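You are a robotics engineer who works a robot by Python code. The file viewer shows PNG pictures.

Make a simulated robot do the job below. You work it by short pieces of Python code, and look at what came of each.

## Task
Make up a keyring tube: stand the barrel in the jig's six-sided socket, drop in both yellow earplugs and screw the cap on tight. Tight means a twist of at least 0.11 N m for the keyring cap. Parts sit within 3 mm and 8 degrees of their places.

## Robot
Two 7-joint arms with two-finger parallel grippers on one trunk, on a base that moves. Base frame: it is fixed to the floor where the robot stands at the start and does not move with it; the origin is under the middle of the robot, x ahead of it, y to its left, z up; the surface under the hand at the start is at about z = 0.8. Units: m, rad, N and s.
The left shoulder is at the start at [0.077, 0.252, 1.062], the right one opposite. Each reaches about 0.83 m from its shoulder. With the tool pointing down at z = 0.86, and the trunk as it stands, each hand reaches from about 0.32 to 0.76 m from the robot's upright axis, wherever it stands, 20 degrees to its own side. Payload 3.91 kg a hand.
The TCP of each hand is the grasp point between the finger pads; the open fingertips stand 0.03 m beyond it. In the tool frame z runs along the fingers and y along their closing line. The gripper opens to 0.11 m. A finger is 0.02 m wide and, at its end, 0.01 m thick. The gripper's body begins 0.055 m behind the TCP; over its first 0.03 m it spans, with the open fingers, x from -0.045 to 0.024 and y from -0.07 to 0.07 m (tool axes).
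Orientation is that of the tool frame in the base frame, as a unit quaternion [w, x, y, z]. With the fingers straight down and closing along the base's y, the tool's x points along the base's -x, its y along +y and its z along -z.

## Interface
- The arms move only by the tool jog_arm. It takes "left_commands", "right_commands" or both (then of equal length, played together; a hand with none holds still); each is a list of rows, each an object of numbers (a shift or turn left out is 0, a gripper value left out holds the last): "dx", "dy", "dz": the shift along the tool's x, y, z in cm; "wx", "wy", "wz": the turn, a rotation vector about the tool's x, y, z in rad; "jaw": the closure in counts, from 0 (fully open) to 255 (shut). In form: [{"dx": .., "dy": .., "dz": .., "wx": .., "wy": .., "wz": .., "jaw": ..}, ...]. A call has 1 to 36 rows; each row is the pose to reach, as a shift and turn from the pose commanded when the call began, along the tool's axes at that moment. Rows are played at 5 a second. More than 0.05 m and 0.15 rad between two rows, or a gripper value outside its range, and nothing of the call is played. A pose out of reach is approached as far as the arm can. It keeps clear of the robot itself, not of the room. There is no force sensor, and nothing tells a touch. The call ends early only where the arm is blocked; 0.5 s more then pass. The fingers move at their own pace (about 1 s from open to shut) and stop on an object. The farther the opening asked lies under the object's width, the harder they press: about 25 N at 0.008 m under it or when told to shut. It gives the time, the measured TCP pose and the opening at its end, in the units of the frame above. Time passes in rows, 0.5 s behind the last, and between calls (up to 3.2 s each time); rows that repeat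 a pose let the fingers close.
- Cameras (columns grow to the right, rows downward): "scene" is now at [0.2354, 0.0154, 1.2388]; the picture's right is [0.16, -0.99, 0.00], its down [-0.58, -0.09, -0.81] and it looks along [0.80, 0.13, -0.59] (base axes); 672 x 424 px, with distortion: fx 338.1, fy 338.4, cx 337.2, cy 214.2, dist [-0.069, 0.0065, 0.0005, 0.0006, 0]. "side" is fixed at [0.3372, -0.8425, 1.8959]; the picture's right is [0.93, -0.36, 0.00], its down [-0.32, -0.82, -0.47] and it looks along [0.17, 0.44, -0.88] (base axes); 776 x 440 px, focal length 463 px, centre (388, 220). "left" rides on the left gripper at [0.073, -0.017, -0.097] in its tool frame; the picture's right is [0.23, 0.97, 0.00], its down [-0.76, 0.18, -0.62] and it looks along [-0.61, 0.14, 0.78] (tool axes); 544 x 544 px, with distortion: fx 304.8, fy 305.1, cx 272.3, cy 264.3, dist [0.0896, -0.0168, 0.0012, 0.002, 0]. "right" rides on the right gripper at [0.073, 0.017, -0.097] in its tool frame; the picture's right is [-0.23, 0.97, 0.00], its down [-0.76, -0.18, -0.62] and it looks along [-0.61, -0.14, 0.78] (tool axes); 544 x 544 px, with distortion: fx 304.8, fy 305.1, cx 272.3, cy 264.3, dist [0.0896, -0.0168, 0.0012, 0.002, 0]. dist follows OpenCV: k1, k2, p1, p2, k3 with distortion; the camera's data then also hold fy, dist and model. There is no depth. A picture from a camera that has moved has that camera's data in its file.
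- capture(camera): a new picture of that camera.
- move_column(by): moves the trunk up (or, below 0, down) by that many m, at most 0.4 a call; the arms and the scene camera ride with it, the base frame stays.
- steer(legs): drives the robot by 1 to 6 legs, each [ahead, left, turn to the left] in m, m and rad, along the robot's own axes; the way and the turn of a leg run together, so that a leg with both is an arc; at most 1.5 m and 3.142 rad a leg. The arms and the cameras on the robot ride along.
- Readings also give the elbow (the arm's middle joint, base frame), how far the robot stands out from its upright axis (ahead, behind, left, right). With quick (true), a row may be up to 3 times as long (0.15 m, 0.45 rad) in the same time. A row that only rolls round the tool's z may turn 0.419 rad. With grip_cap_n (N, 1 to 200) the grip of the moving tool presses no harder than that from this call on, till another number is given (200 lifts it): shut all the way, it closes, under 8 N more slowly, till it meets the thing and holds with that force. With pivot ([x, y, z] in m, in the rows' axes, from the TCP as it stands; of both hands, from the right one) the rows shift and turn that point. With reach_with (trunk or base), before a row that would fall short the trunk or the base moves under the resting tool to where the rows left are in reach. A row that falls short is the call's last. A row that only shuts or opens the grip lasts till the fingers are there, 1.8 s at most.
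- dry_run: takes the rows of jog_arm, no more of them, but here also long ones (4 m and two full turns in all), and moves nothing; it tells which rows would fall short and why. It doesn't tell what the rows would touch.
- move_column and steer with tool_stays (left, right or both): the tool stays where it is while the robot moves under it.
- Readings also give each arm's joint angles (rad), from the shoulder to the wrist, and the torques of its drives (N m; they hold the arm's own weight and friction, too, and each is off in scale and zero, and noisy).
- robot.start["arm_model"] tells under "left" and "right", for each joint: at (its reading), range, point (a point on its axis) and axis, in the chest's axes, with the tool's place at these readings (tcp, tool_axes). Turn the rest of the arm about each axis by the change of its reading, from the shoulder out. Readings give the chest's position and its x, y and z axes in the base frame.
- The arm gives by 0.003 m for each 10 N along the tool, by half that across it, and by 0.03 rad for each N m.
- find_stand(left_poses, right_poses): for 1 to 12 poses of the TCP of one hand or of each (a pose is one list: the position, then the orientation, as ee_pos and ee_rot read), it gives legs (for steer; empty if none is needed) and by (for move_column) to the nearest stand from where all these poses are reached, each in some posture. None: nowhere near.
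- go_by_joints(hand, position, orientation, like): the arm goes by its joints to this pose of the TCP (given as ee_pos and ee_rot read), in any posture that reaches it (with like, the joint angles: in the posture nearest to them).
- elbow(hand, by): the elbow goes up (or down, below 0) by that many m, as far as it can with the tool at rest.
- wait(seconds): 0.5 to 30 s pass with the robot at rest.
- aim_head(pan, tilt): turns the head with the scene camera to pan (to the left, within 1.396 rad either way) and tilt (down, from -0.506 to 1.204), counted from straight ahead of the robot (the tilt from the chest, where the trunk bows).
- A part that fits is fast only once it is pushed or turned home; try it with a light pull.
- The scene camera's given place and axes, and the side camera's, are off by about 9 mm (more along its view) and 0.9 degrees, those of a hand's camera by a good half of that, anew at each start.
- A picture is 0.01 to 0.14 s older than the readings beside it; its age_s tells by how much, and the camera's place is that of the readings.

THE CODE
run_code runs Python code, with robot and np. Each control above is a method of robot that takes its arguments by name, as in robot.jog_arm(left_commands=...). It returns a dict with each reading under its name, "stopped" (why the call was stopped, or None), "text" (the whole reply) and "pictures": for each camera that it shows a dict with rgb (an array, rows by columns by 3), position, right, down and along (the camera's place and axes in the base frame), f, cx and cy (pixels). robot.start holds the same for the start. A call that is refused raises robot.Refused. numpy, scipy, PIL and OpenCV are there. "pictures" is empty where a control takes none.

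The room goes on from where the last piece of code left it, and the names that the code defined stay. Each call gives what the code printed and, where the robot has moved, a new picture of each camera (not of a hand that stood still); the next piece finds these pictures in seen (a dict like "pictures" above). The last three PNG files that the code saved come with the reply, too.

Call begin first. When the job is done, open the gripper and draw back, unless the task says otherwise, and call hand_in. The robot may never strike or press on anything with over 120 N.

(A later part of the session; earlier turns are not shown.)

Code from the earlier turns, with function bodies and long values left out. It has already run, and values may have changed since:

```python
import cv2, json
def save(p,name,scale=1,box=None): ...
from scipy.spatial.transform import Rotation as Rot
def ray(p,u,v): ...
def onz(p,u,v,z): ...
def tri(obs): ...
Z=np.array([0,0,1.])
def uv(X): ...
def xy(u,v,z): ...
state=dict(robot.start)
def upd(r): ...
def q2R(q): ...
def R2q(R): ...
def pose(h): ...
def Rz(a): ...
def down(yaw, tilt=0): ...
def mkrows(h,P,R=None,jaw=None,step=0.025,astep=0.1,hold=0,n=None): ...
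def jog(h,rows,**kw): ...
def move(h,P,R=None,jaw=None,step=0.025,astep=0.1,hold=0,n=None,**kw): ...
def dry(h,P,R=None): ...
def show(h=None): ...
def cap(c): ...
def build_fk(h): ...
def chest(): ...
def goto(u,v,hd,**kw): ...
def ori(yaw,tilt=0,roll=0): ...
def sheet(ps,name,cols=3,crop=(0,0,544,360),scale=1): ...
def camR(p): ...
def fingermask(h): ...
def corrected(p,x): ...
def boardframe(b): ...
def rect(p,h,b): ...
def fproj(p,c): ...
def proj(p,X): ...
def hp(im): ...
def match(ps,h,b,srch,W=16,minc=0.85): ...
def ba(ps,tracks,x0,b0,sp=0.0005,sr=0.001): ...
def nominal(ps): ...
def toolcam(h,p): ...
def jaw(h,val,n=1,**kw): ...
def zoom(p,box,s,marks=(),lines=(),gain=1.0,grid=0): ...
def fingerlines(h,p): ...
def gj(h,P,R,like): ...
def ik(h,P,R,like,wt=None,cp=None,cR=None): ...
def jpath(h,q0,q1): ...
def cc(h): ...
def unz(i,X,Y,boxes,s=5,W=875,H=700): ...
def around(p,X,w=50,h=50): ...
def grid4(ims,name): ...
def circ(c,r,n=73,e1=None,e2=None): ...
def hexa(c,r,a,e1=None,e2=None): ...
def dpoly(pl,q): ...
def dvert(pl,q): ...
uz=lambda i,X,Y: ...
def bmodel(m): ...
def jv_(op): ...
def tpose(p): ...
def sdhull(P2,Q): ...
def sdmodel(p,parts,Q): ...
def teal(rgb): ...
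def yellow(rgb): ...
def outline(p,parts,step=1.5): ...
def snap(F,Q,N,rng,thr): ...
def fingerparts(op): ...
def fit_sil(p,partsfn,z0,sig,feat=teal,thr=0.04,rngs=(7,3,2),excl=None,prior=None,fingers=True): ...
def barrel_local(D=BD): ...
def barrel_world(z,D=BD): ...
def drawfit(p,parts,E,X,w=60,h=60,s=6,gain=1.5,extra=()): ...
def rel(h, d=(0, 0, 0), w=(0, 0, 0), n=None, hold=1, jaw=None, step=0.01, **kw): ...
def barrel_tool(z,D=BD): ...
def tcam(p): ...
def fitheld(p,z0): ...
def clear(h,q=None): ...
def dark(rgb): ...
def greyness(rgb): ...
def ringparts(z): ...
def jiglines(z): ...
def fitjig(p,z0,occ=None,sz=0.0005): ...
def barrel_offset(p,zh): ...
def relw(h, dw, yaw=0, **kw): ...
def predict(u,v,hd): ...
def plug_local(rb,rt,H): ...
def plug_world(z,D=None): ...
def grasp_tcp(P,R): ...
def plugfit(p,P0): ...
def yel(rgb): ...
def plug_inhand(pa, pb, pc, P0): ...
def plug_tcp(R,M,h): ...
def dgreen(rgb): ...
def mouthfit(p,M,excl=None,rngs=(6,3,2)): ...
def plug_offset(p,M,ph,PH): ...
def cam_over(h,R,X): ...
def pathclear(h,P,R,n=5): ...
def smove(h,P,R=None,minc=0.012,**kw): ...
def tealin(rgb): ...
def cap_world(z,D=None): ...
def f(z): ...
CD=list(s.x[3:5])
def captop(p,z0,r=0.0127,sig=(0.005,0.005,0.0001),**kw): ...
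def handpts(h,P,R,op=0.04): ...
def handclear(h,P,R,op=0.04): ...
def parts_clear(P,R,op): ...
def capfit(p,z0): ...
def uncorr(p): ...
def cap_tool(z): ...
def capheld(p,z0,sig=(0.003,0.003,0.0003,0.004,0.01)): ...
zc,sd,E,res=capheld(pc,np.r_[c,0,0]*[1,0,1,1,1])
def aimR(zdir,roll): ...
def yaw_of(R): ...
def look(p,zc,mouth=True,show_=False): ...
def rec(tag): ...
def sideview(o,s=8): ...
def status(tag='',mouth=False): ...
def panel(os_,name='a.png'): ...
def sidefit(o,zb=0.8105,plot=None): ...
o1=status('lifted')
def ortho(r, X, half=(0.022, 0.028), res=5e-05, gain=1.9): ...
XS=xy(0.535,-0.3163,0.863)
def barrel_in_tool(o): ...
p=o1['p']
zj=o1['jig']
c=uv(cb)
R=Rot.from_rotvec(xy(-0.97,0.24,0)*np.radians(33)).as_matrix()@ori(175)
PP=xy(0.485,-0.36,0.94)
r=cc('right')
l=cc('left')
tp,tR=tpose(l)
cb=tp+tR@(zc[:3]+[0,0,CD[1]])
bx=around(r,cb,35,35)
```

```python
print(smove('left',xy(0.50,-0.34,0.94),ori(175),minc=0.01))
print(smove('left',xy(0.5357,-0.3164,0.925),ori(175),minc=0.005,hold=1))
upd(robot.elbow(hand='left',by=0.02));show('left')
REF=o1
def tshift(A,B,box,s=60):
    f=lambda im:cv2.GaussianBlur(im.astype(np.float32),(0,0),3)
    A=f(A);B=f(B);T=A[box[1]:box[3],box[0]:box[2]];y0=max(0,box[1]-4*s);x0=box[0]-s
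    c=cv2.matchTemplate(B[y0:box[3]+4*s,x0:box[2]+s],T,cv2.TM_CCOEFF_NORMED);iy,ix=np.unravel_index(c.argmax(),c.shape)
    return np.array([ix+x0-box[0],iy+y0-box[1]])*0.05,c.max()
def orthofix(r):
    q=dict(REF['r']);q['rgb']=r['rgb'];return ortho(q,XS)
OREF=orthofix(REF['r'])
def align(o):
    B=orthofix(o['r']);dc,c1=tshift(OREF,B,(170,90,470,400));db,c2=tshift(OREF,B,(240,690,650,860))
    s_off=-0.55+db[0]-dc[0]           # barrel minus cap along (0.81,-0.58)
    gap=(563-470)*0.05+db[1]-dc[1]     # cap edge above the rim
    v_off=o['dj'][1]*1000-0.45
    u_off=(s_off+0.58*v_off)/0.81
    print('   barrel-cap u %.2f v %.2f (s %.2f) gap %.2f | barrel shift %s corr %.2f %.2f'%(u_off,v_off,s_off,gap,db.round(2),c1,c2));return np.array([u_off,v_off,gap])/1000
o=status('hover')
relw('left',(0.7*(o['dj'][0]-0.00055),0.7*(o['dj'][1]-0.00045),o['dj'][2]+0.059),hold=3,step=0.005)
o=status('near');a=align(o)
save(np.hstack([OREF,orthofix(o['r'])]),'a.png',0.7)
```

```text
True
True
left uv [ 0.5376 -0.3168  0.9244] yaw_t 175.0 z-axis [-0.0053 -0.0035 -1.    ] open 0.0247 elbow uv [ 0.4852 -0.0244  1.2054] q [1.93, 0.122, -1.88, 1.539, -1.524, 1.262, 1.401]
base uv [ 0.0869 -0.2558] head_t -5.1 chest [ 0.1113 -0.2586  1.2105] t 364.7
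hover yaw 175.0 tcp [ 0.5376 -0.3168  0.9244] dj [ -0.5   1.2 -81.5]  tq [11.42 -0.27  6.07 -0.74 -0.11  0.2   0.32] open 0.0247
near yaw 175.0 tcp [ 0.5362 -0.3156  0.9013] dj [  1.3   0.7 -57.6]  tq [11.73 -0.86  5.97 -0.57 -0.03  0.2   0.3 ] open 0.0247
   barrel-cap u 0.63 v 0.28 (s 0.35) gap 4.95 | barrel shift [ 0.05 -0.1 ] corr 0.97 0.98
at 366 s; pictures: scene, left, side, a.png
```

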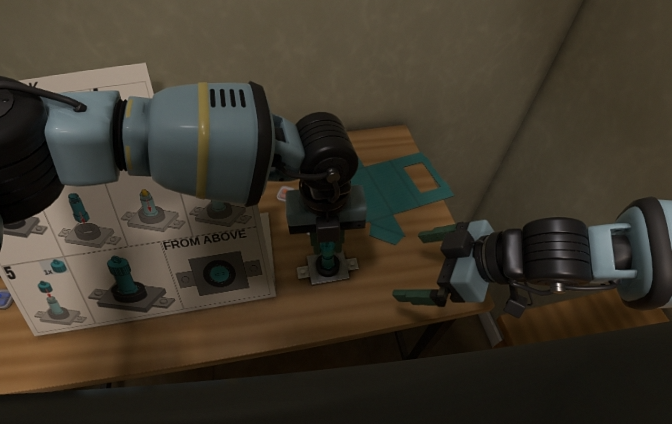

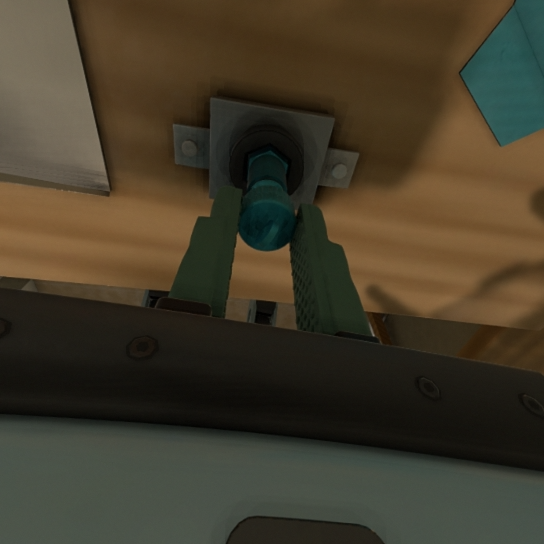

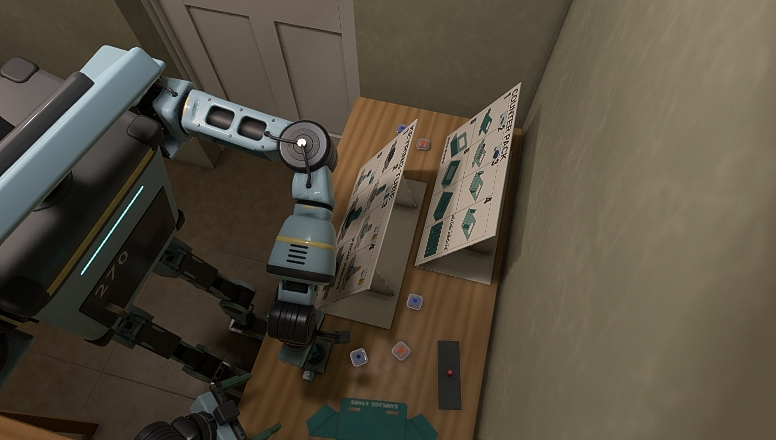

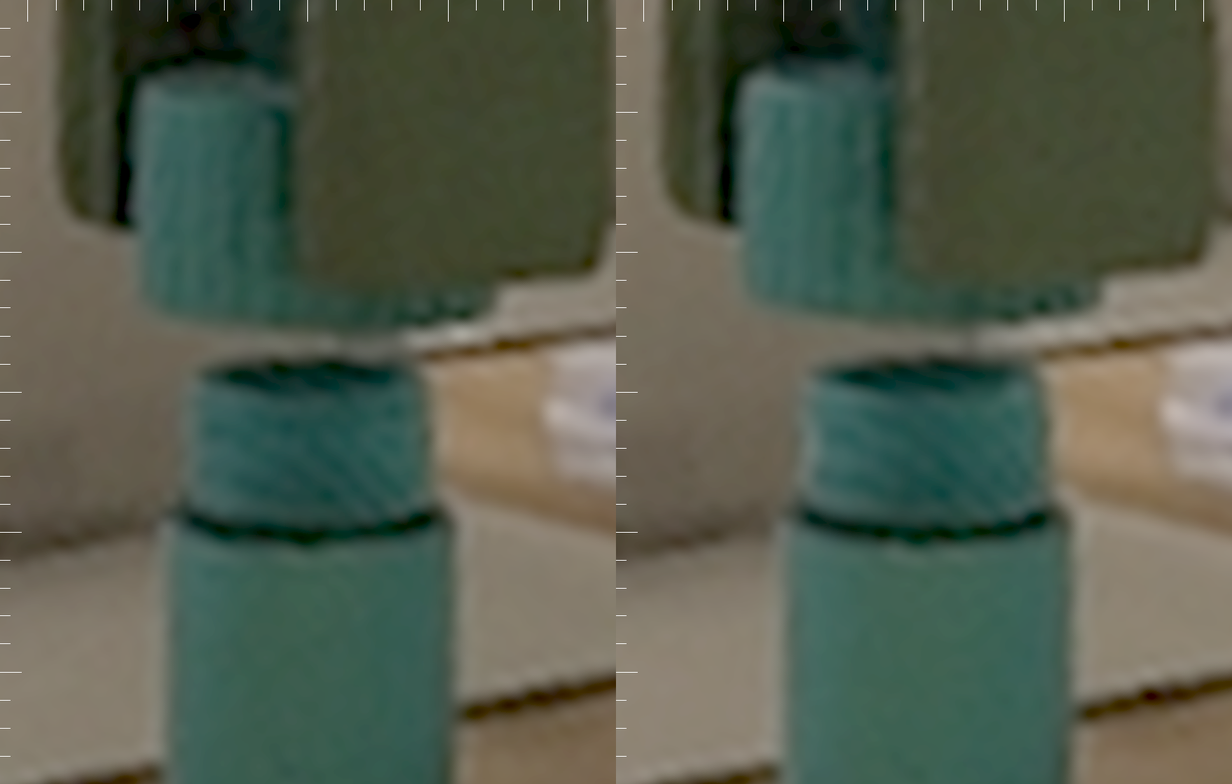

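```python
for k in range(14):
    e=np.linalg.norm(a[:2])
    if a[2]<0.0016 and e<0.00027: break
    dz=-min(0.0015,a[2]-0.0009) if a[2]>0.0016 else 0.0015
    g=0.5 if e>0.0002 else 0
    relw('left',(g*a[0],g*a[1],dz),hold=2,step=0.001)
    o=status(str(k));a=align(o)
save(np.hstack([OREF,orthofix(o['r'])]),'a.png',0.7)
```

```text
0 yaw 174.9 tcp [ 0.5365 -0.317   0.8996] dj [  1.2   0.8 -56.4]  tq [11.58 -1.24  5.88 -0.75 -0.03  0.17  0.29] open 0.0247
   barrel-cap u 0.74 v 0.34 (s 0.40) gap 3.55 | barrel shift [ 0.1 -0.1] corr 0.98 0.98
1 yaw 175.1 tcp [ 0.5365 -0.3151  0.899 ] dj [  0.9  -0.1 -56.3]  tq [11.81 -0.62  5.91 -0.75 -0.03  0.19  0.3 ] open 0.0247
   barrel-cap u 0.66 v -0.54 (s 0.85) gap 2.40 | barrel shift [ 0.1 -0.1] corr 0.97 0.98
2 yaw 175.0 tcp [ 0.5381 -0.3141  0.8964] dj [  0.1   0.  -52.8]  tq [11.91 -1.1   5.91 -0.71 -0.01  0.2   0.3 ] open 0.0247
   barrel-cap u -0.55 v -0.42 (s -0.20) gap 0.35 | barrel shift [ 0.05 -0.1 ] corr 0.96 0.98
3 yaw 175.0 tcp [ 0.537  -0.3168  0.8985] dj [  0.1   0.7 -55.8]  tq [11.77 -1.36  5.85 -0.97 -0.05  0.19  0.31] open 0.0247
   barrel-cap u -0.25 v 0.25 (s -0.35) gap 2.20 | barrel shift [ 0.15 -0.1 ] corr 0.96 0.98
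4 yaw 175.0 tcp [ 0.538  -0.3165  0.8966] dj [ -2.5   0.4 -53. ]  tq [11.73 -1.18  5.82 -0.72 -0.04  0.19  0.3 ] open 0.0247
   barrel-cap u -0.60 v -0.06 (s -0.45) gap 0.75 | barrel shift [ 0.1 -0.1] corr 0.97 0.98
5 yaw 175.0 tcp [ 0.536  -0.3162  0.8979] dj [  1.2   0.5 -54.5]  tq [11.59 -0.65  5.88 -0.89 -0.04  0.18  0.3 ] open 0.0247
   barrel-cap u 0.66 v 0.06 (s 0.50) gap 1.75 | barrel shift [ 0.1 -0.1] corr 0.97 0.98
6 yaw 175.0 tcp [ 0.5371 -0.3151  0.8969] dj [ -0.3   0.4 -55.4]  tq [11.65 -1.36  5.83 -0.58 -0.09  0.18  0.34] open 0.0247
   barrel-cap u -0.61 v -0.07 (s -0.45) gap 1.70 | barrel shift [ 0.1 -0.1] corr 0.96 0.98
7 yaw 175.0 tcp [ 0.5358 -0.3156  0.8973] dj [  1.1   0.4 -53.4]  tq [11.83 -0.5   5.9  -0.77 -0.03  0.19  0.28] open 0.0247
   barrel-cap u 0.63 v -0.07 (s 0.55) gap 0.60 | barrel shift [ 0.1 -0.1] corr 0.97 0.98
8 yaw 175.0 tcp [ 0.5364 -0.316   0.8999] dj [  0.8   0.2 -55.6]  tq [11.79 -0.7   5.83 -0.75 -0.04  0.17  0.3 ] open 0.0247
   barrel-cap u 0.48 v -0.28 (s 0.55) gap 1.95 | barrel shift [ 0.1 -0.1] corr 0.96 0.98
9 yaw 174.9 tcp [ 0.5368 -0.3161  0.8974] dj [  1.1   1.2 -54.3]  tq [11.85 -0.82  5.87 -0.63 -0.04  0.17  0.3 ] open 0.0247
   barrel-cap u 0.68 v 0.77 (s 0.10) gap 0.75 | barrel shift [ 0.05 -0.15] corr 0.98 0.98
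10 yaw 175.0 tcp [ 0.5374 -0.3176  0.8998] dj [ -0.    1.3 -55.8]  tq [11.95 -1.33  5.8  -0.61 -0.06  0.18  0.31] open 0.0247
   barrel-cap u -0.38 v 0.84 (s -0.80) gap 2.35 | barrel shift [ 0.1 -0.1] corr 0.98 0.98
11 yaw 175.0 tcp [ 0.5375 -0.3154  0.8965] dj [ -0.4   0.2 -54.6]  tq [11.83 -1.26  5.83 -0.71 -0.05  0.18  0.31] open 0.0247
   barrel-cap u -0.57 v -0.28 (s -0.30) gap 0.30 | barrel shift [ 0.05 -0.1 ] corr 0.97 0.97
12 yaw 174.9 tcp [ 0.5373 -0.3157  0.8976] dj [  0.1   0.3 -55. ]  tq [11.46 -0.61  5.86 -0.88 -0.06  0.17  0.29] open 0.0247
   barrel-cap u -0.39 v -0.11 (s -0.25) gap 2.35 | barrel shift [ 0.1 -0.1] corr 0.97 0.98
13 yaw 175.1 tcp [ 0.5362 -0.3149  0.897 ] dj [  1.    0.2 -54. ]  tq [11.82 -0.61  5.88 -0.8  -0.02  0.2   0.29] open 0.0247
   barrel-cap u 0.61 v -0.27 (s 0.65) gap 1.15 | barrel shift [ 0.05 -0.1 ] corr 0.97 0.98
at 379 s; pictures: scene, left, side, a.png
```

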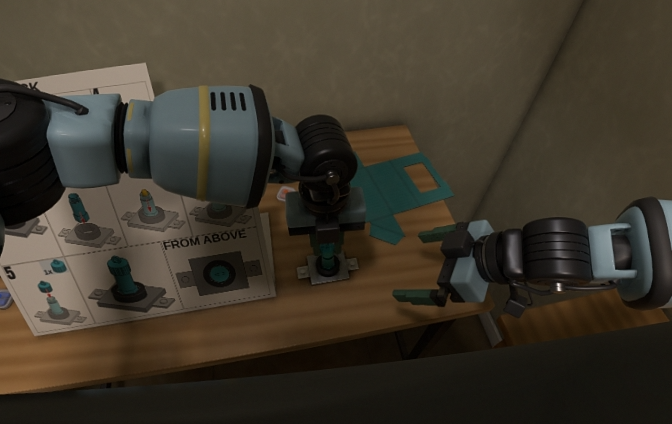

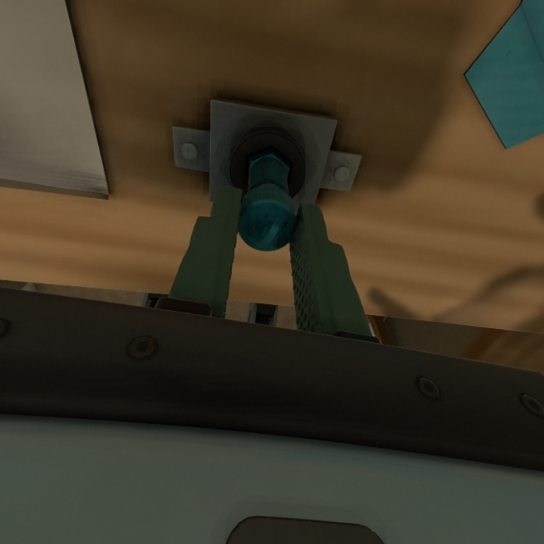

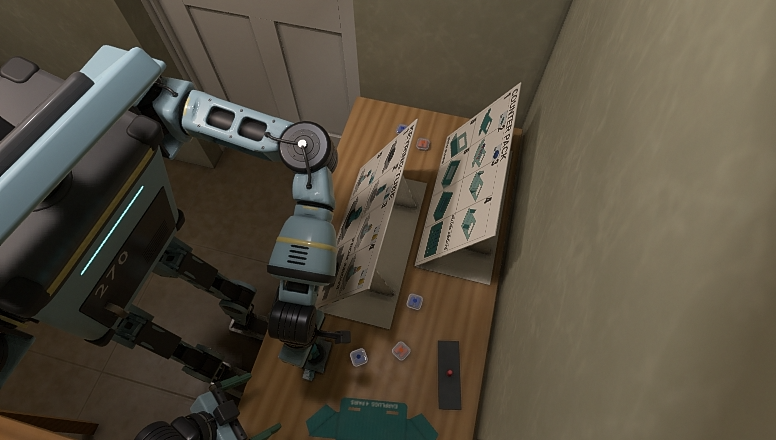

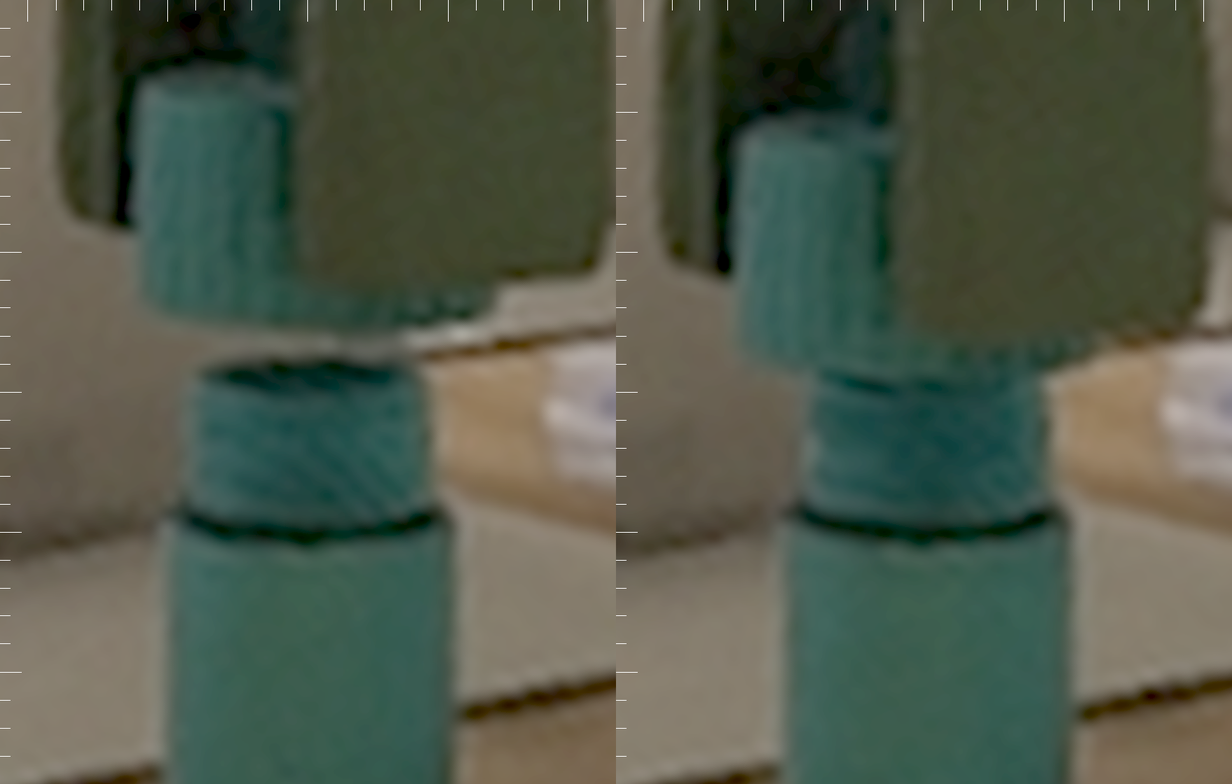

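```python
def samedir(h,dw,back=(-0.0015,0.0008,0.002)):
    R=pose(h)[1];rows=[]
    dw=np.array(dw,float);back=np.array(back)
    for s_ in(1,1,0.66,0.33,0,0,0):
        d=R.T@xy(*(dw+s_*back))*100;rows.append(dict(dx=float(d[0]),dy=float(d[1]),dz=float(d[2])))
    return jog(h,rows)
samedir('left',(-0.0003,-0.0001,-0.0003));o=status('s');a=align(o)
for k in range(6):
    if np.linalg.norm(a[:2])<0.00025 and a[2]<0.0013: break
    samedir('left',(0.8*a[0],0.8*a[1],-(a[2]-0.0006)*0.7));o=status(str(k));a=align(o)
```

```text
s yaw 175.1 tcp [ 0.5363 -0.3148  0.897 ] dj [  0.8  -0.  -54.2]  tq [11.81 -1.03  5.79 -0.52 -0.06  0.17  0.3 ] open 0.0247
   barrel-cap u 0.53 v -0.46 (s 0.70) gap 1.15 | barrel shift [ 0.1 -0.1] corr 0.97 0.98
0 yaw 175.0 tcp [ 0.5381 -0.3169  0.8987] dj [  0.4   0.1 -54.7]  tq [11.44 -1.33  6.01 -0.78  0.    0.21  0.27] open 0.0247
   barrel-cap u -0.04 v -0.31 (s 0.15) gap 2.10 | barrel shift [ 0.1 -0.1] corr 0.98 0.98
1 yaw 175.0 tcp [ 0.5362 -0.3167  0.8964] dj [  1.3   1.1 -52.5]  tq [11.43 -1.35  5.55 -0.54 -0.01  0.17  0.32] open 0.0247
   barrel-cap u 0.86 v 0.68 (s 0.30) gap 0.10 | barrel shift [0.25 0.  ] corr 0.97 0.98
2 yaw 175.0 tcp [ 0.5379 -0.3155  0.8972] dj [  0.1   0.2 -53.9]  tq [11.8  -1.06  5.9  -0.57 -0.05  0.18  0.31] open 0.0247
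   barrel-cap u -0.27 v -0.30 (s -0.05) gap 0.70 | barrel shift [ 0.1  -0.05] corr 0.96 0.98
3 yaw 175.0 tcp [ 0.5378 -0.3154  0.8972] dj [  0.3   0.2 -53.7]  tq [11.81 -1.22  5.87 -0.66 -0.04  0.17  0.3 ] open 0.0247
   barrel-cap u -0.04 v -0.23 (s 0.10) gap 0.65 | barrel shift [ 0.1 -0.1] corr 0.97 0.98
at 386 s; pictures: scene, side
```

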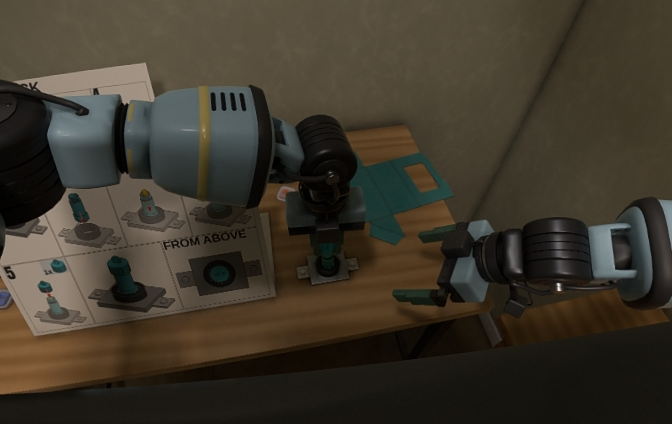

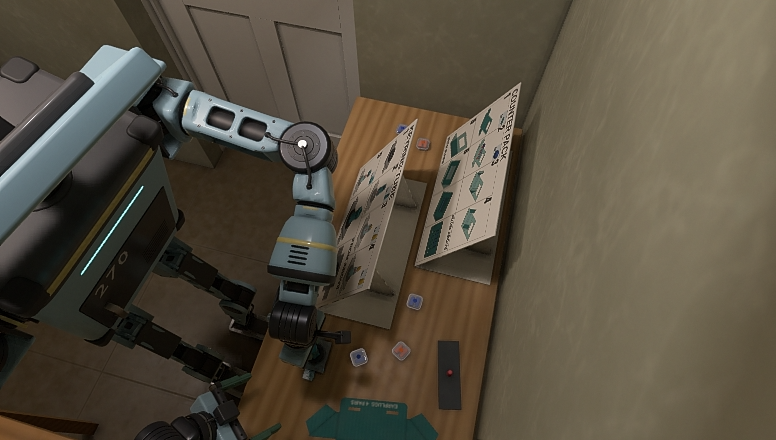

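```python
log=[]
for k in range(7):
    relw('left',(0,0,-0.0015),hold=1,step=0.001);o=status(str(k));log.append(o);a=align(o)
    if o['tq'][2]<5.1: break
save(np.hstack([orthofix(x['r']) for x in log[-3:]]),'a.png',0.6)
```

```text
0 yaw 175.0 tcp [ 0.5365 -0.3163  0.8947] dj [  0.5   1.1 -50.6]  tq [11.47 -0.56  5.84 -0.5  -0.04  0.16  0.27] open 0.0247
   barrel-cap u -0.03 v 0.65 (s -0.40) gap -1.80 | barrel shift [ 0.05 -0.1 ] corr 0.96 0.97
1 yaw 175.0 tcp [ 0.5373 -0.3159  0.8937] dj [  0.3   0.7 -49.7]  tq [11.75 -1.47  5.86 -0.68 -0.07  0.16  0.31] open 0.0247
   barrel-cap u -0.04 v 0.28 (s -0.20) gap -3.00 | barrel shift [ 0.1  -0.15] corr 0.96 0.96
2 yaw 175.0 tcp [ 0.5368 -0.3165  0.8919] dj [  0.3   0.7 -49.2]  tq [11.67 -1.14  5.83 -0.68 -0.05  0.19  0.3 ] open 0.0247
   barrel-cap u -0.26 v 0.24 (s -0.35) gap -4.15 | barrel shift [ 0.1 -0.2] corr 0.96 0.96
3 yaw 175.1 tcp [ 0.5373 -0.3162  0.8906] dj [ -2.7   0.2 -46.6]  tq [11.63 -1.74  5.97 -0.58  0.05  0.12  0.32] open 0.0247
   barrel-cap u -0.23 v -0.23 (s -0.05) gap -6.30 | barrel shift [ 0.4  -0.65] corr 0.96 0.93
4 yaw 175.1 tcp [ 0.5373 -0.3162  0.8904] dj [ -2.6   0.2 -46.3]  tq [11.17 -1.18  5.33 -0.4   0.01  0.09  0.32] open 0.0247
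   barrel-cap u -0.06 v -0.25 (s 0.10) gap -6.45 | barrel shift [ 0.65 -0.5 ] corr 0.95 0.89
5 yaw 175.1 tcp [ 0.5372 -0.3162  0.8903] dj [  0.2   0.6 -46.6]  tq [10.46 -1.4   4.81 -0.54 -0.02  0.07  0.3 ] open 0.0247
   barrel-cap u 0.18 v 0.17 (s 0.05) gap -6.40 | barrel shift [ 0.75 -0.45] corr 0.94 0.89
at 391 s; pictures: scene, left, side, a.png
```

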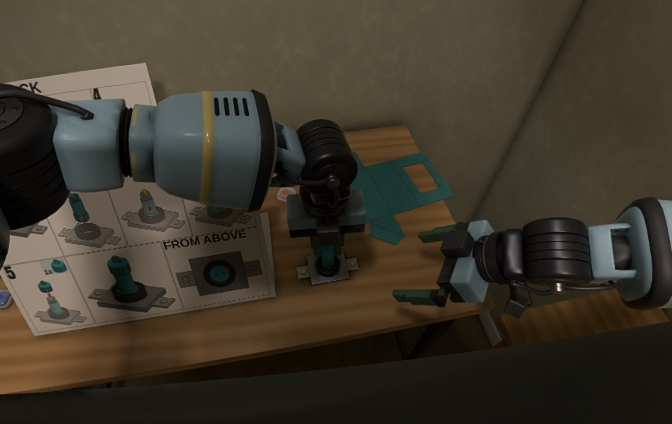

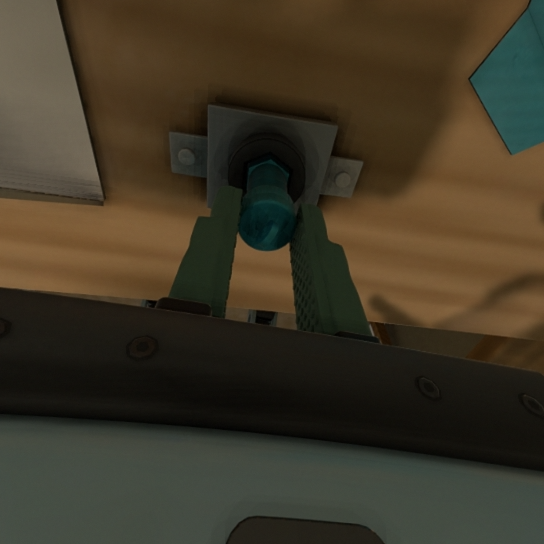

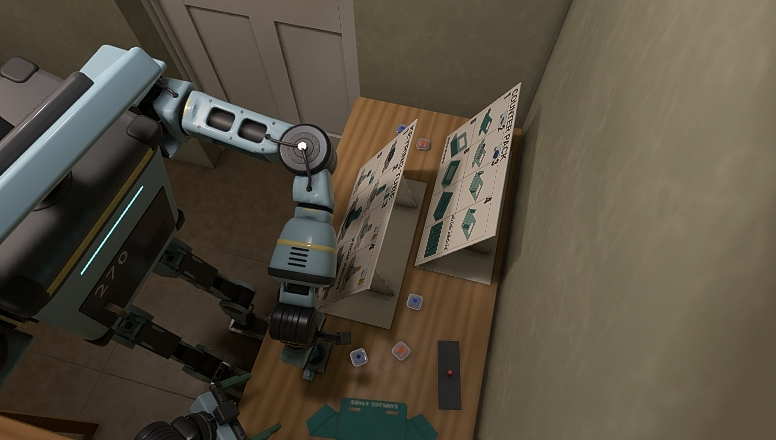

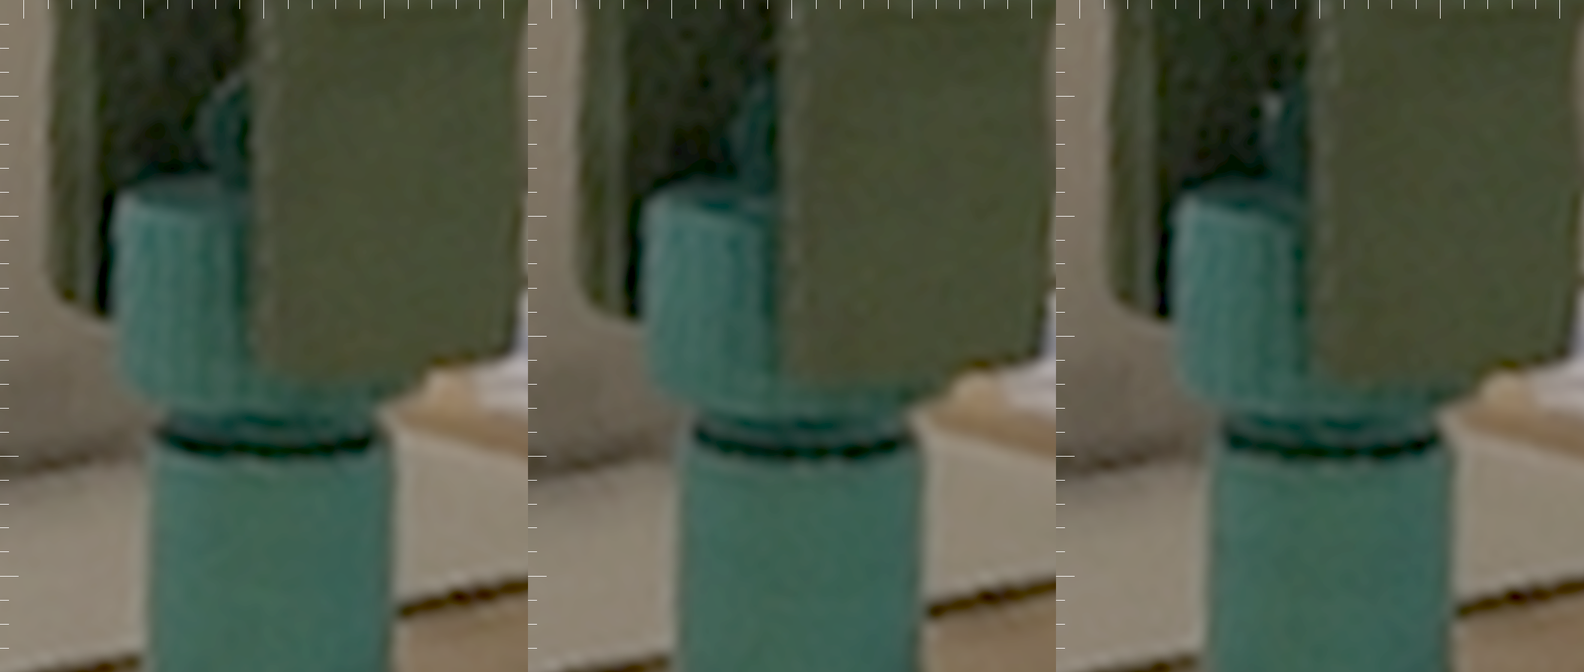

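```python
def loopview(p,s=4): return zoom(p,(230,175,305,260),s,gain=1.9)
def turn(deg,feed=0.0,n=None,hold=1,**kw):
    return rel('left',(0,0,feed),(0,0,np.radians(deg)),n=n or max(1,int(np.ceil(abs(deg)/6))),hold=hold,**kw)
def quick(tag=''):
    p=cc('left');r=cc('right');tq=np.array(state['left_joint torques']);P,R=pose('left')
    o=dict(p=p,r=r,tq=tq,yaw=yaw_of(R),tcp=uv(P),z=tpose(p)[0][2])
    print(tag,'yaw %.1f'%o['yaw'],'tcp',o['tcp'],'camz %.4f'%o['z'],'tq',tq,'twist %.2f'%(0.305-tq[6]),'open',state['left_opening']);return o
def strip(os_,name='a.png'):
    top=np.hstack([cv2.resize(orthofix(o['r'])[100:,90:790],(300,437),interpolation=cv2.INTER_AREA) for o in os_]);bot=np.hstack([loopview(o['p']) for o in os_]);save(np.vstack([top,bot]),name)
jog('left',[dict(jaw=255)]*2,grip_cap_n=8)
S1=[quick('start')]
for k in range(5):
    turn(20,0.0001);S1.append(quick(str(k)))
    if 0.305-S1[-1]['tq'][6]>0.12: break
strip(S1)
```

```text
start yaw 174.9 tcp [ 0.5368 -0.3159  0.8894] camz 0.8907 tq [ 9.67 -0.61  4.52 -0.78 -0.1   0.03  0.28] twist 0.02 open 0.0248
0 yaw 155.3 tcp [ 0.5367 -0.3153  0.8892] camz 0.8900 tq [10.01 -1.64  4.94 -0.86 -0.15  0.05  0.24] twist 0.07 open 0.0248
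1 yaw 135.3 tcp [ 0.5362 -0.3154  0.8879] camz 0.8892 tq [10.11 -1.63  4.28 -0.4  -0.1   0.04  0.32] twist -0.02 open 0.0248
2 yaw 115.3 tcp [ 0.5375 -0.3164  0.8881] camz 0.8880 tq [10.07 -1.31  5.01 -0.73 -0.16  0.08  0.24] twist 0.07 open 0.0248
3 yaw 95.3 tcp [ 0.5373 -0.3165  0.888 ] camz 0.8880 tq [10.15 -1.33  4.87 -0.46 -0.14  0.02  0.23] twist 0.07 open 0.0248
4 yaw 75.1 tcp [ 0.5359 -0.3162  0.8885] camz 0.8894 tq [ 9.88 -1.29  4.7  -1.26 -0.27  0.04  0.26] twist 0.04 open 0.0251
at 397 s; pictures: scene, left, side, a.png
```

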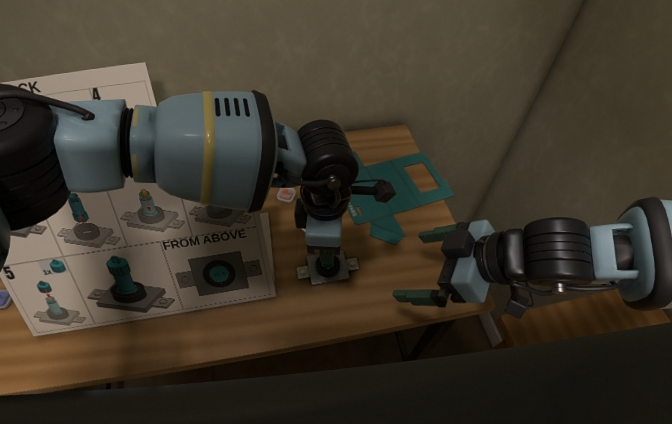

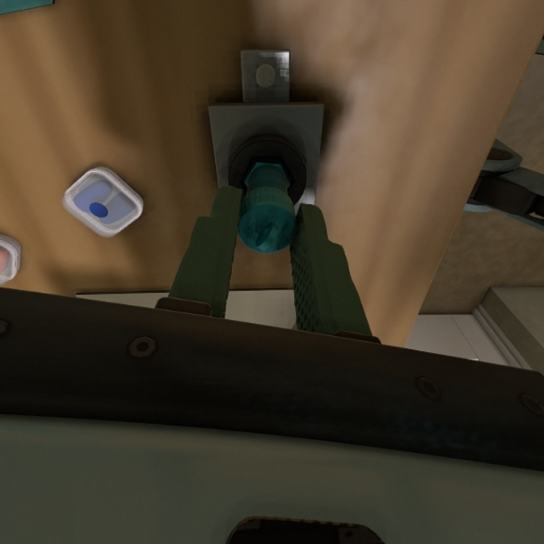

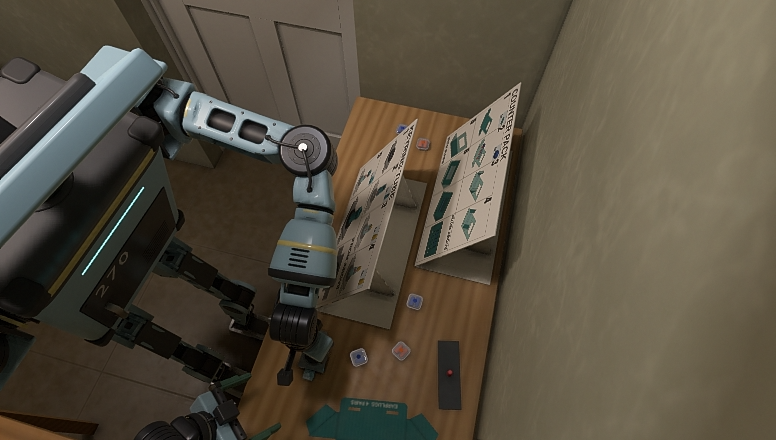

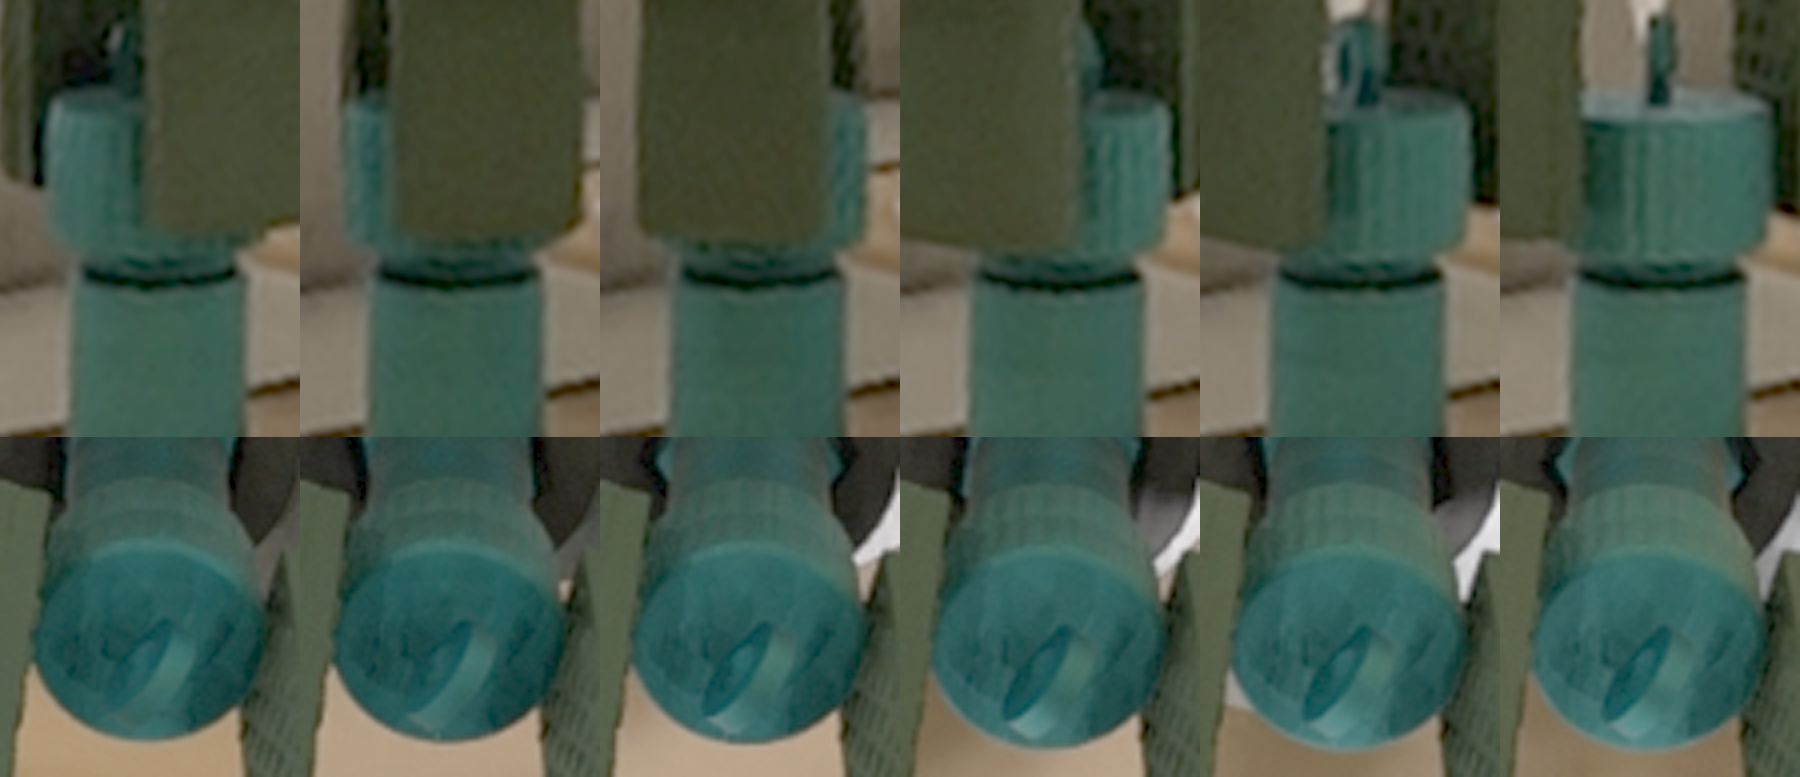

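```python
jog('left',[dict(jaw=255,dz=-0.04)]*2,grip_cap_n=10)
S2=[S1[-1]]
for k in range(5):
    turn(22,0.0);S2.append(quick(str(k)))
    if 0.305-S2[-1]['tq'][6]>0.13: break
strip(S2)
```

```text
0 yaw 52.9 tcp [ 0.5358 -0.316   0.8884] camz 0.8884 tq [10.67 -1.15  5.28 -1.04 -0.01  0.2   0.26] twist 0.04 open 0.0249
1 yaw 31.0 tcp [ 0.5358 -0.316   0.8883] camz 0.8883 tq [11.52 -0.49  5.22 -1.15 -0.34 -0.11  0.22] twist 0.08 open 0.0249
2 yaw 9.3 tcp [ 0.5354 -0.316   0.8883] camz 0.8877 tq [10.57 -0.97  5.49 -0.86  0.02  0.13  0.24] twist 0.07 open 0.0249
3 yaw -12.9 tcp [ 0.538  -0.3162  0.8885] camz 0.8865 tq [10.66 -1.25  5.23 -0.69 -0.08  0.14  0.25] twist 0.05 open 0.0249
4 yaw -34.8 tcp [ 0.5379 -0.3163  0.8884] camz 0.8871 tq [10.61 -1.11  5.34 -0.64 -0.06  0.14  0.27] twist 0.03 open 0.0249
at 403 s; pictures: scene, left, side, a.png
```

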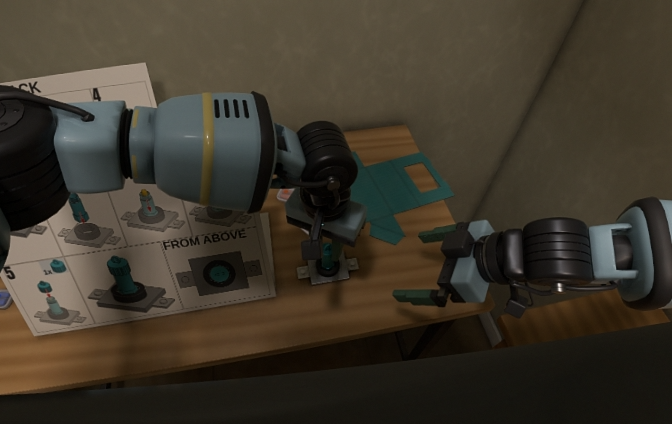

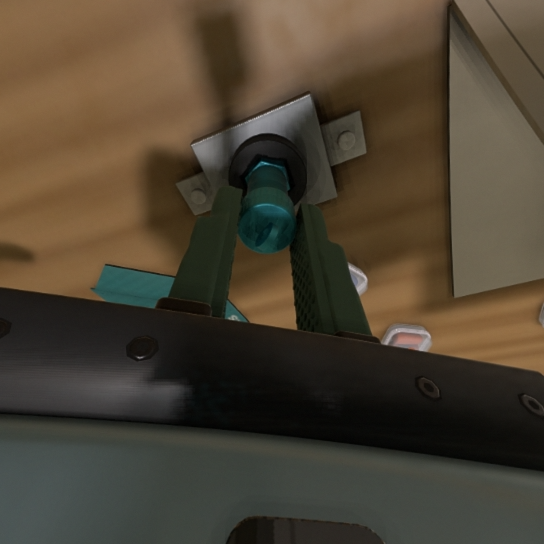

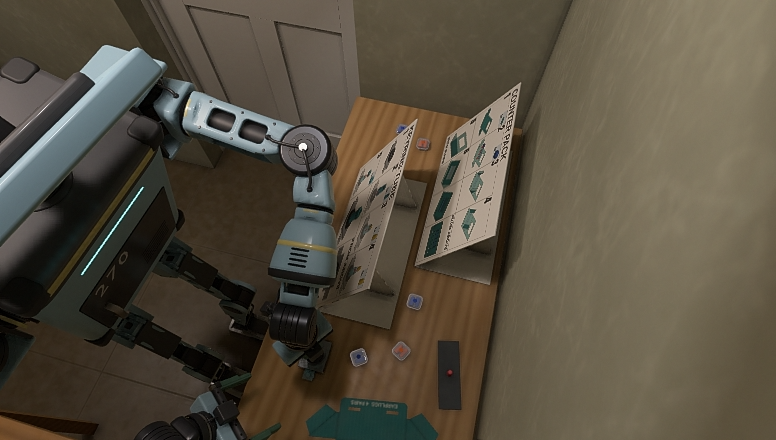

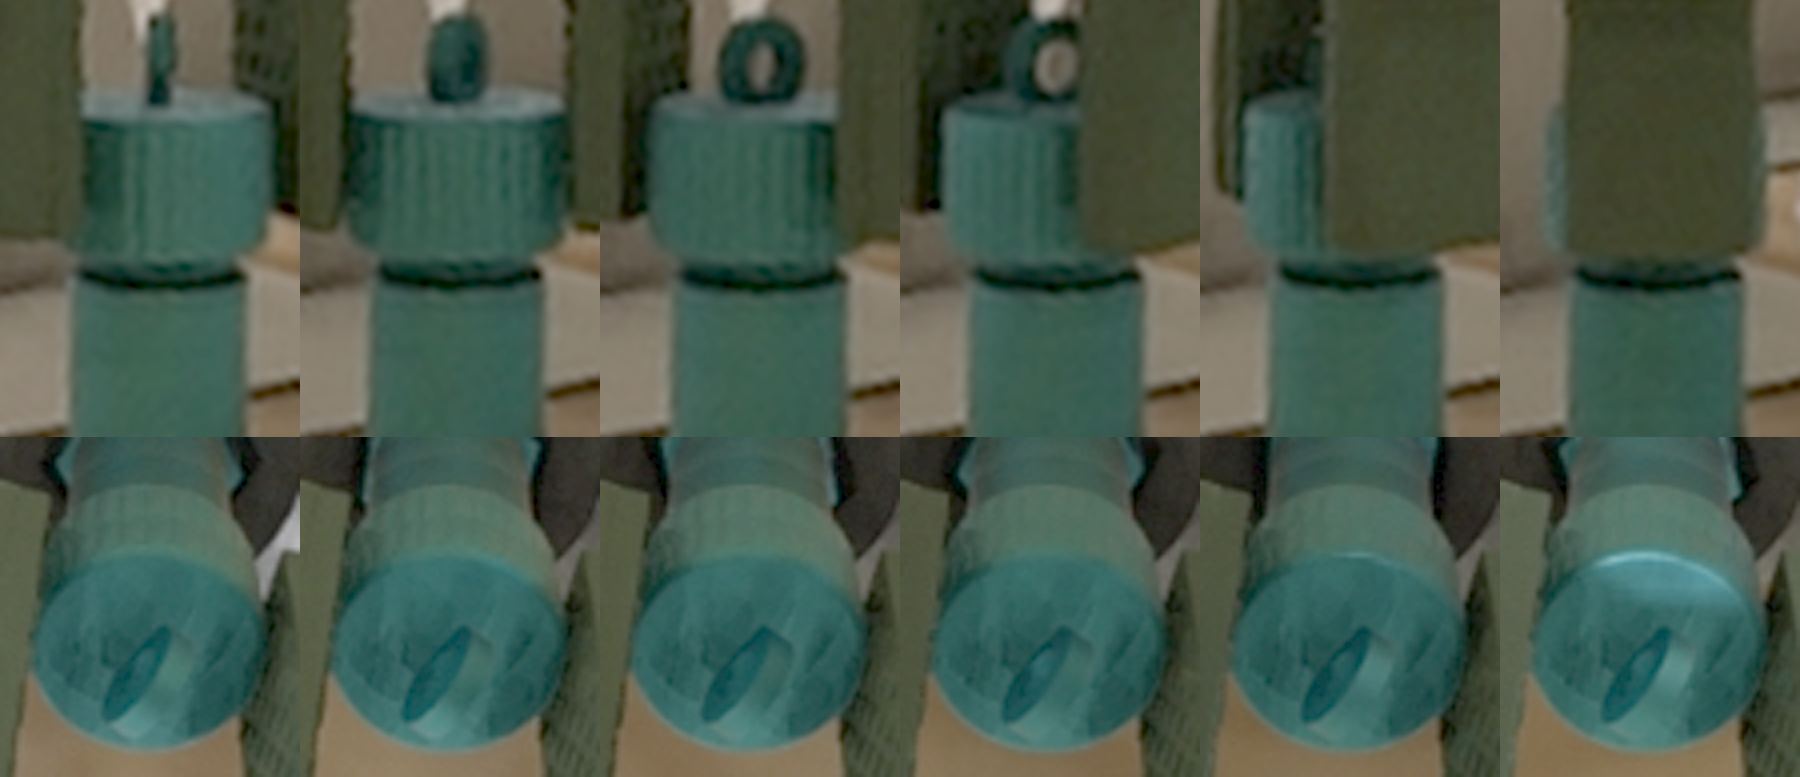

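```python
def regrip(back,force=10,dz=0.0):
    jaw('left',jv_(0.035),4)
    rel('left',(0,0,-0.0012),(0,0,-np.radians(back)),n=int(np.ceil(back/12)),hold=2)
    o=quick('open');p=o['p']
    z,sd,E,res=captop(p,[0.535,-0.3163,0.8695],sig=(0.004,0.004,0.0001));tp,tR=tpose(p);c=tR.T@(xy(*z)-tp);print('  cap top in tool',(c*1000).round(1),len(E),res)
    return o,c
o,c=regrip(210)
save(np.hstack([cv2.resize(orthofix(o['r']),(600,764)),zoom(o['p'],(205,130,330,289),4.8,gain=1.7)[:764].repeat(1,0) if False else cv2.resize(zoom(o['p'],(205,130,330,289),4,gain=1.7),(600,764))]),'a.png')
```

```text
open yaw 175.1 tcp [ 0.5372 -0.3168  0.8882] camz 0.8874 tq [12.03 -1.46  5.87 -0.9   0.    0.23  0.24] twist 0.07 open 0.035
  cap top in tool [-0.6  0.2 17.9] 112 0.2528807632610782
at 409 s; pictures: scene, left, side, a.png
```

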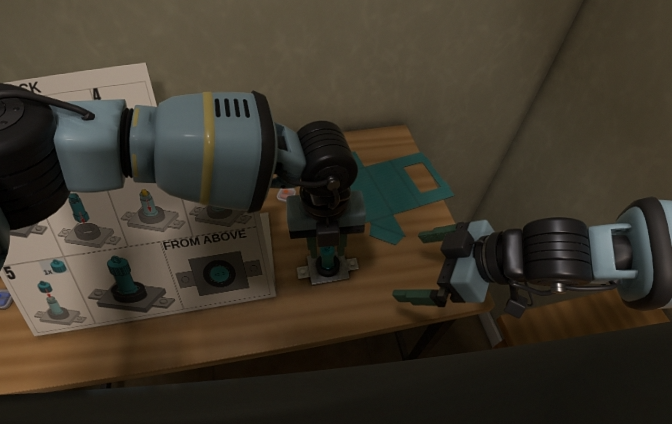

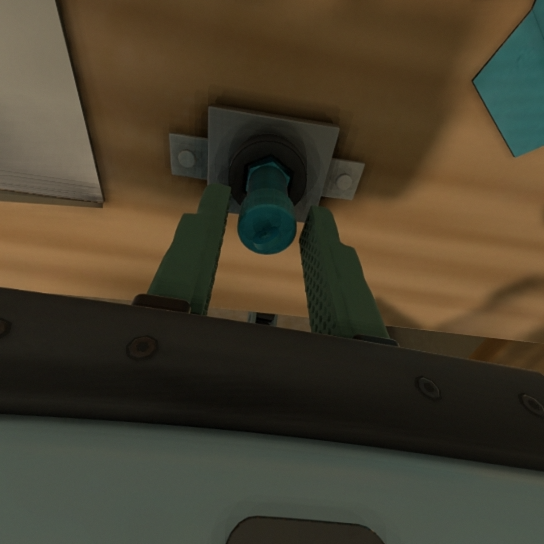

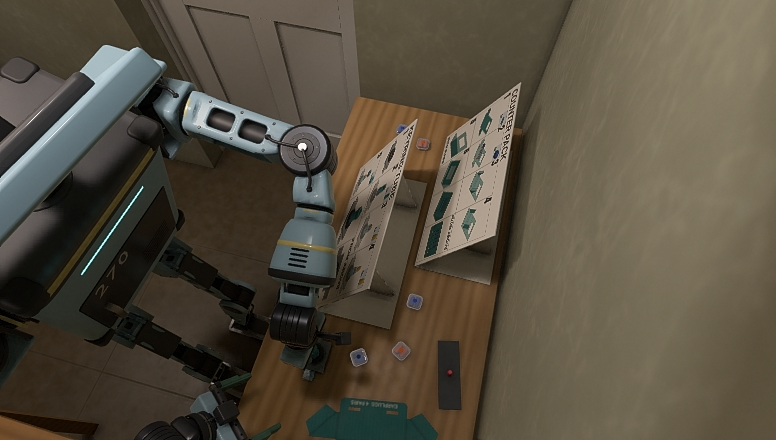

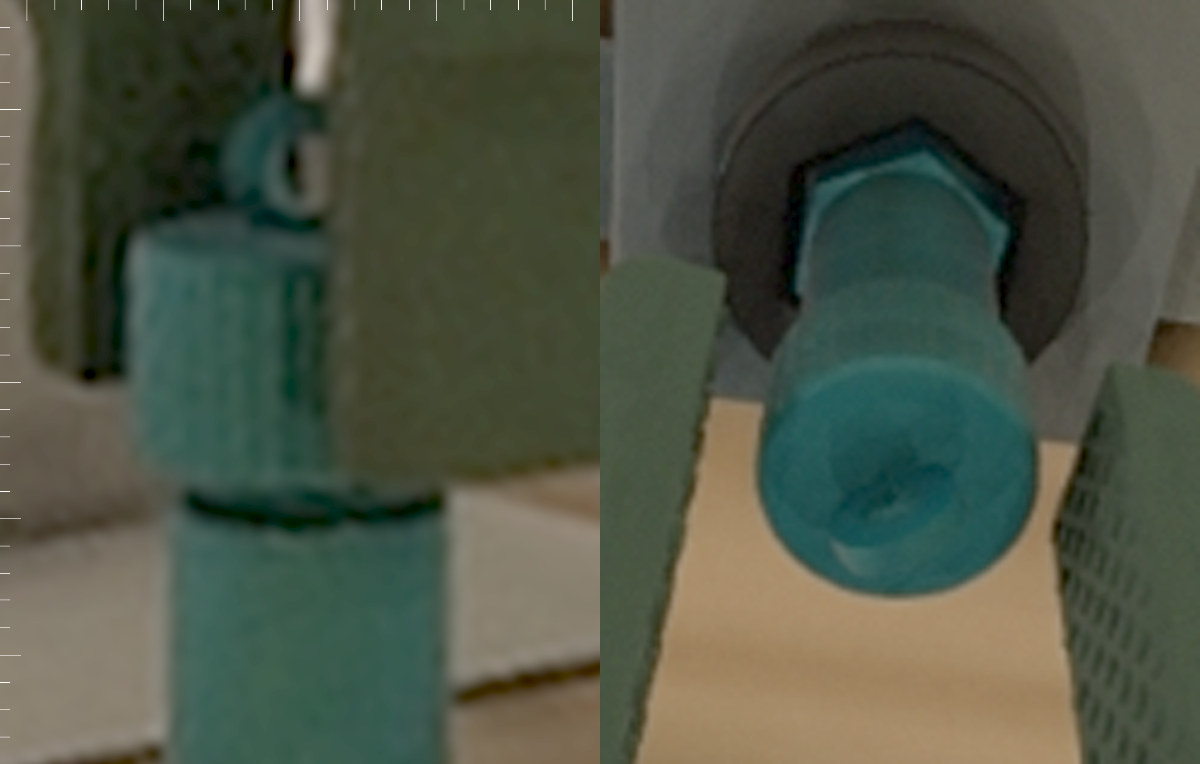

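```python
show('left'); show('right')
```

```text
left uv [ 0.5372 -0.3168  0.8882] yaw_t 175.1 z-axis [-0.0039 -0.0011 -1.    ] open 0.035 elbow uv [ 0.4832 -0.0303  1.1825] q [1.871, 0.105, -1.916, 1.504, -1.576, 1.22, 1.403]
base uv [ 0.0869 -0.2558] head_t -5.1 chest [ 0.1117 -0.2594  1.2119] t 408.5
right uv [ 0.4642 -0.4592  0.8952] yaw_t 51.7 z-axis [ 0.4347  0.552  -0.7115] open 0.1099 elbow uv [ 0.238  -0.8126  1.1401] q [1.557, 1.14, -1.819, 2.26, -2.4, 0.506, -2.674]
base uv [ 0.0869 -0.2558] head_t -5.1 chest [ 0.1117 -0.2594  1.2119] t 408.5
at 409 s; pictures: none, as the robot has not moved
```

```python
o0=quick('open')
jog('left',[dict(jaw=255)]*5,grip_cap_n=10)
L=[quick('closed')]
for i in range(6):
    turn(20)
    o=quick('t%d'%(20*(i+1)));L.append(o)
    if 0.305-o['tq'][6]>0.13: break
strip(L[::2] if len(L)>5 else L)
```

```text
open yaw 175.1 tcp [ 0.5372 -0.3168  0.8882] camz 0.8874 tq [12.03 -1.46  5.87 -0.9   0.    0.23  0.24] twist 0.07 open 0.035
closed yaw 175.1 tcp [ 0.5373 -0.317   0.8884] camz 0.8876 tq [11.65 -0.83  5.77 -0.66 -0.04  0.2   0.29] twist 0.02 open 0.025
t20 yaw 155.1 tcp [ 0.5373 -0.3169  0.8884] camz 0.8879 tq [11.36 -1.24  5.86 -1.   -0.04  0.28  0.25] twist 0.05 open 0.025
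t40 yaw 135.1 tcp [ 0.5372 -0.3168  0.8883] camz 0.8886 tq [11.61  0.13  5.48 -0.74 -0.13  0.42  0.33] twist -0.03 open 0.025
t60 yaw 114.8 tcp [ 0.5364 -0.3159  0.8885] camz 0.8896 tq [12.18 -0.19  5.55 -0.96 -0.25  0.14  0.31] twist -0.01 open 0.025
t80 yaw 95.1 tcp [ 0.5366 -0.3161  0.8885] camz 0.8883 tq [11.94 -1.07  6.08 -1.48 -0.34  0.16  0.25] twist 0.05 open 0.025
t100 yaw 74.8 tcp [ 0.5362 -0.3158  0.8884] camz 0.8870 tq [11.54 -0.94  5.95 -1.11 -0.1   0.22  0.25] twist 0.05 open 0.025
t120 yaw 54.9 tcp [ 0.5368 -0.3157  0.8884] camz 0.8875 tq [12.22 -0.59  5.86 -1.11 -0.5  -0.08  0.26] twist 0.04 open 0.025
at 417 s; pictures: scene, left, side, a.png
```

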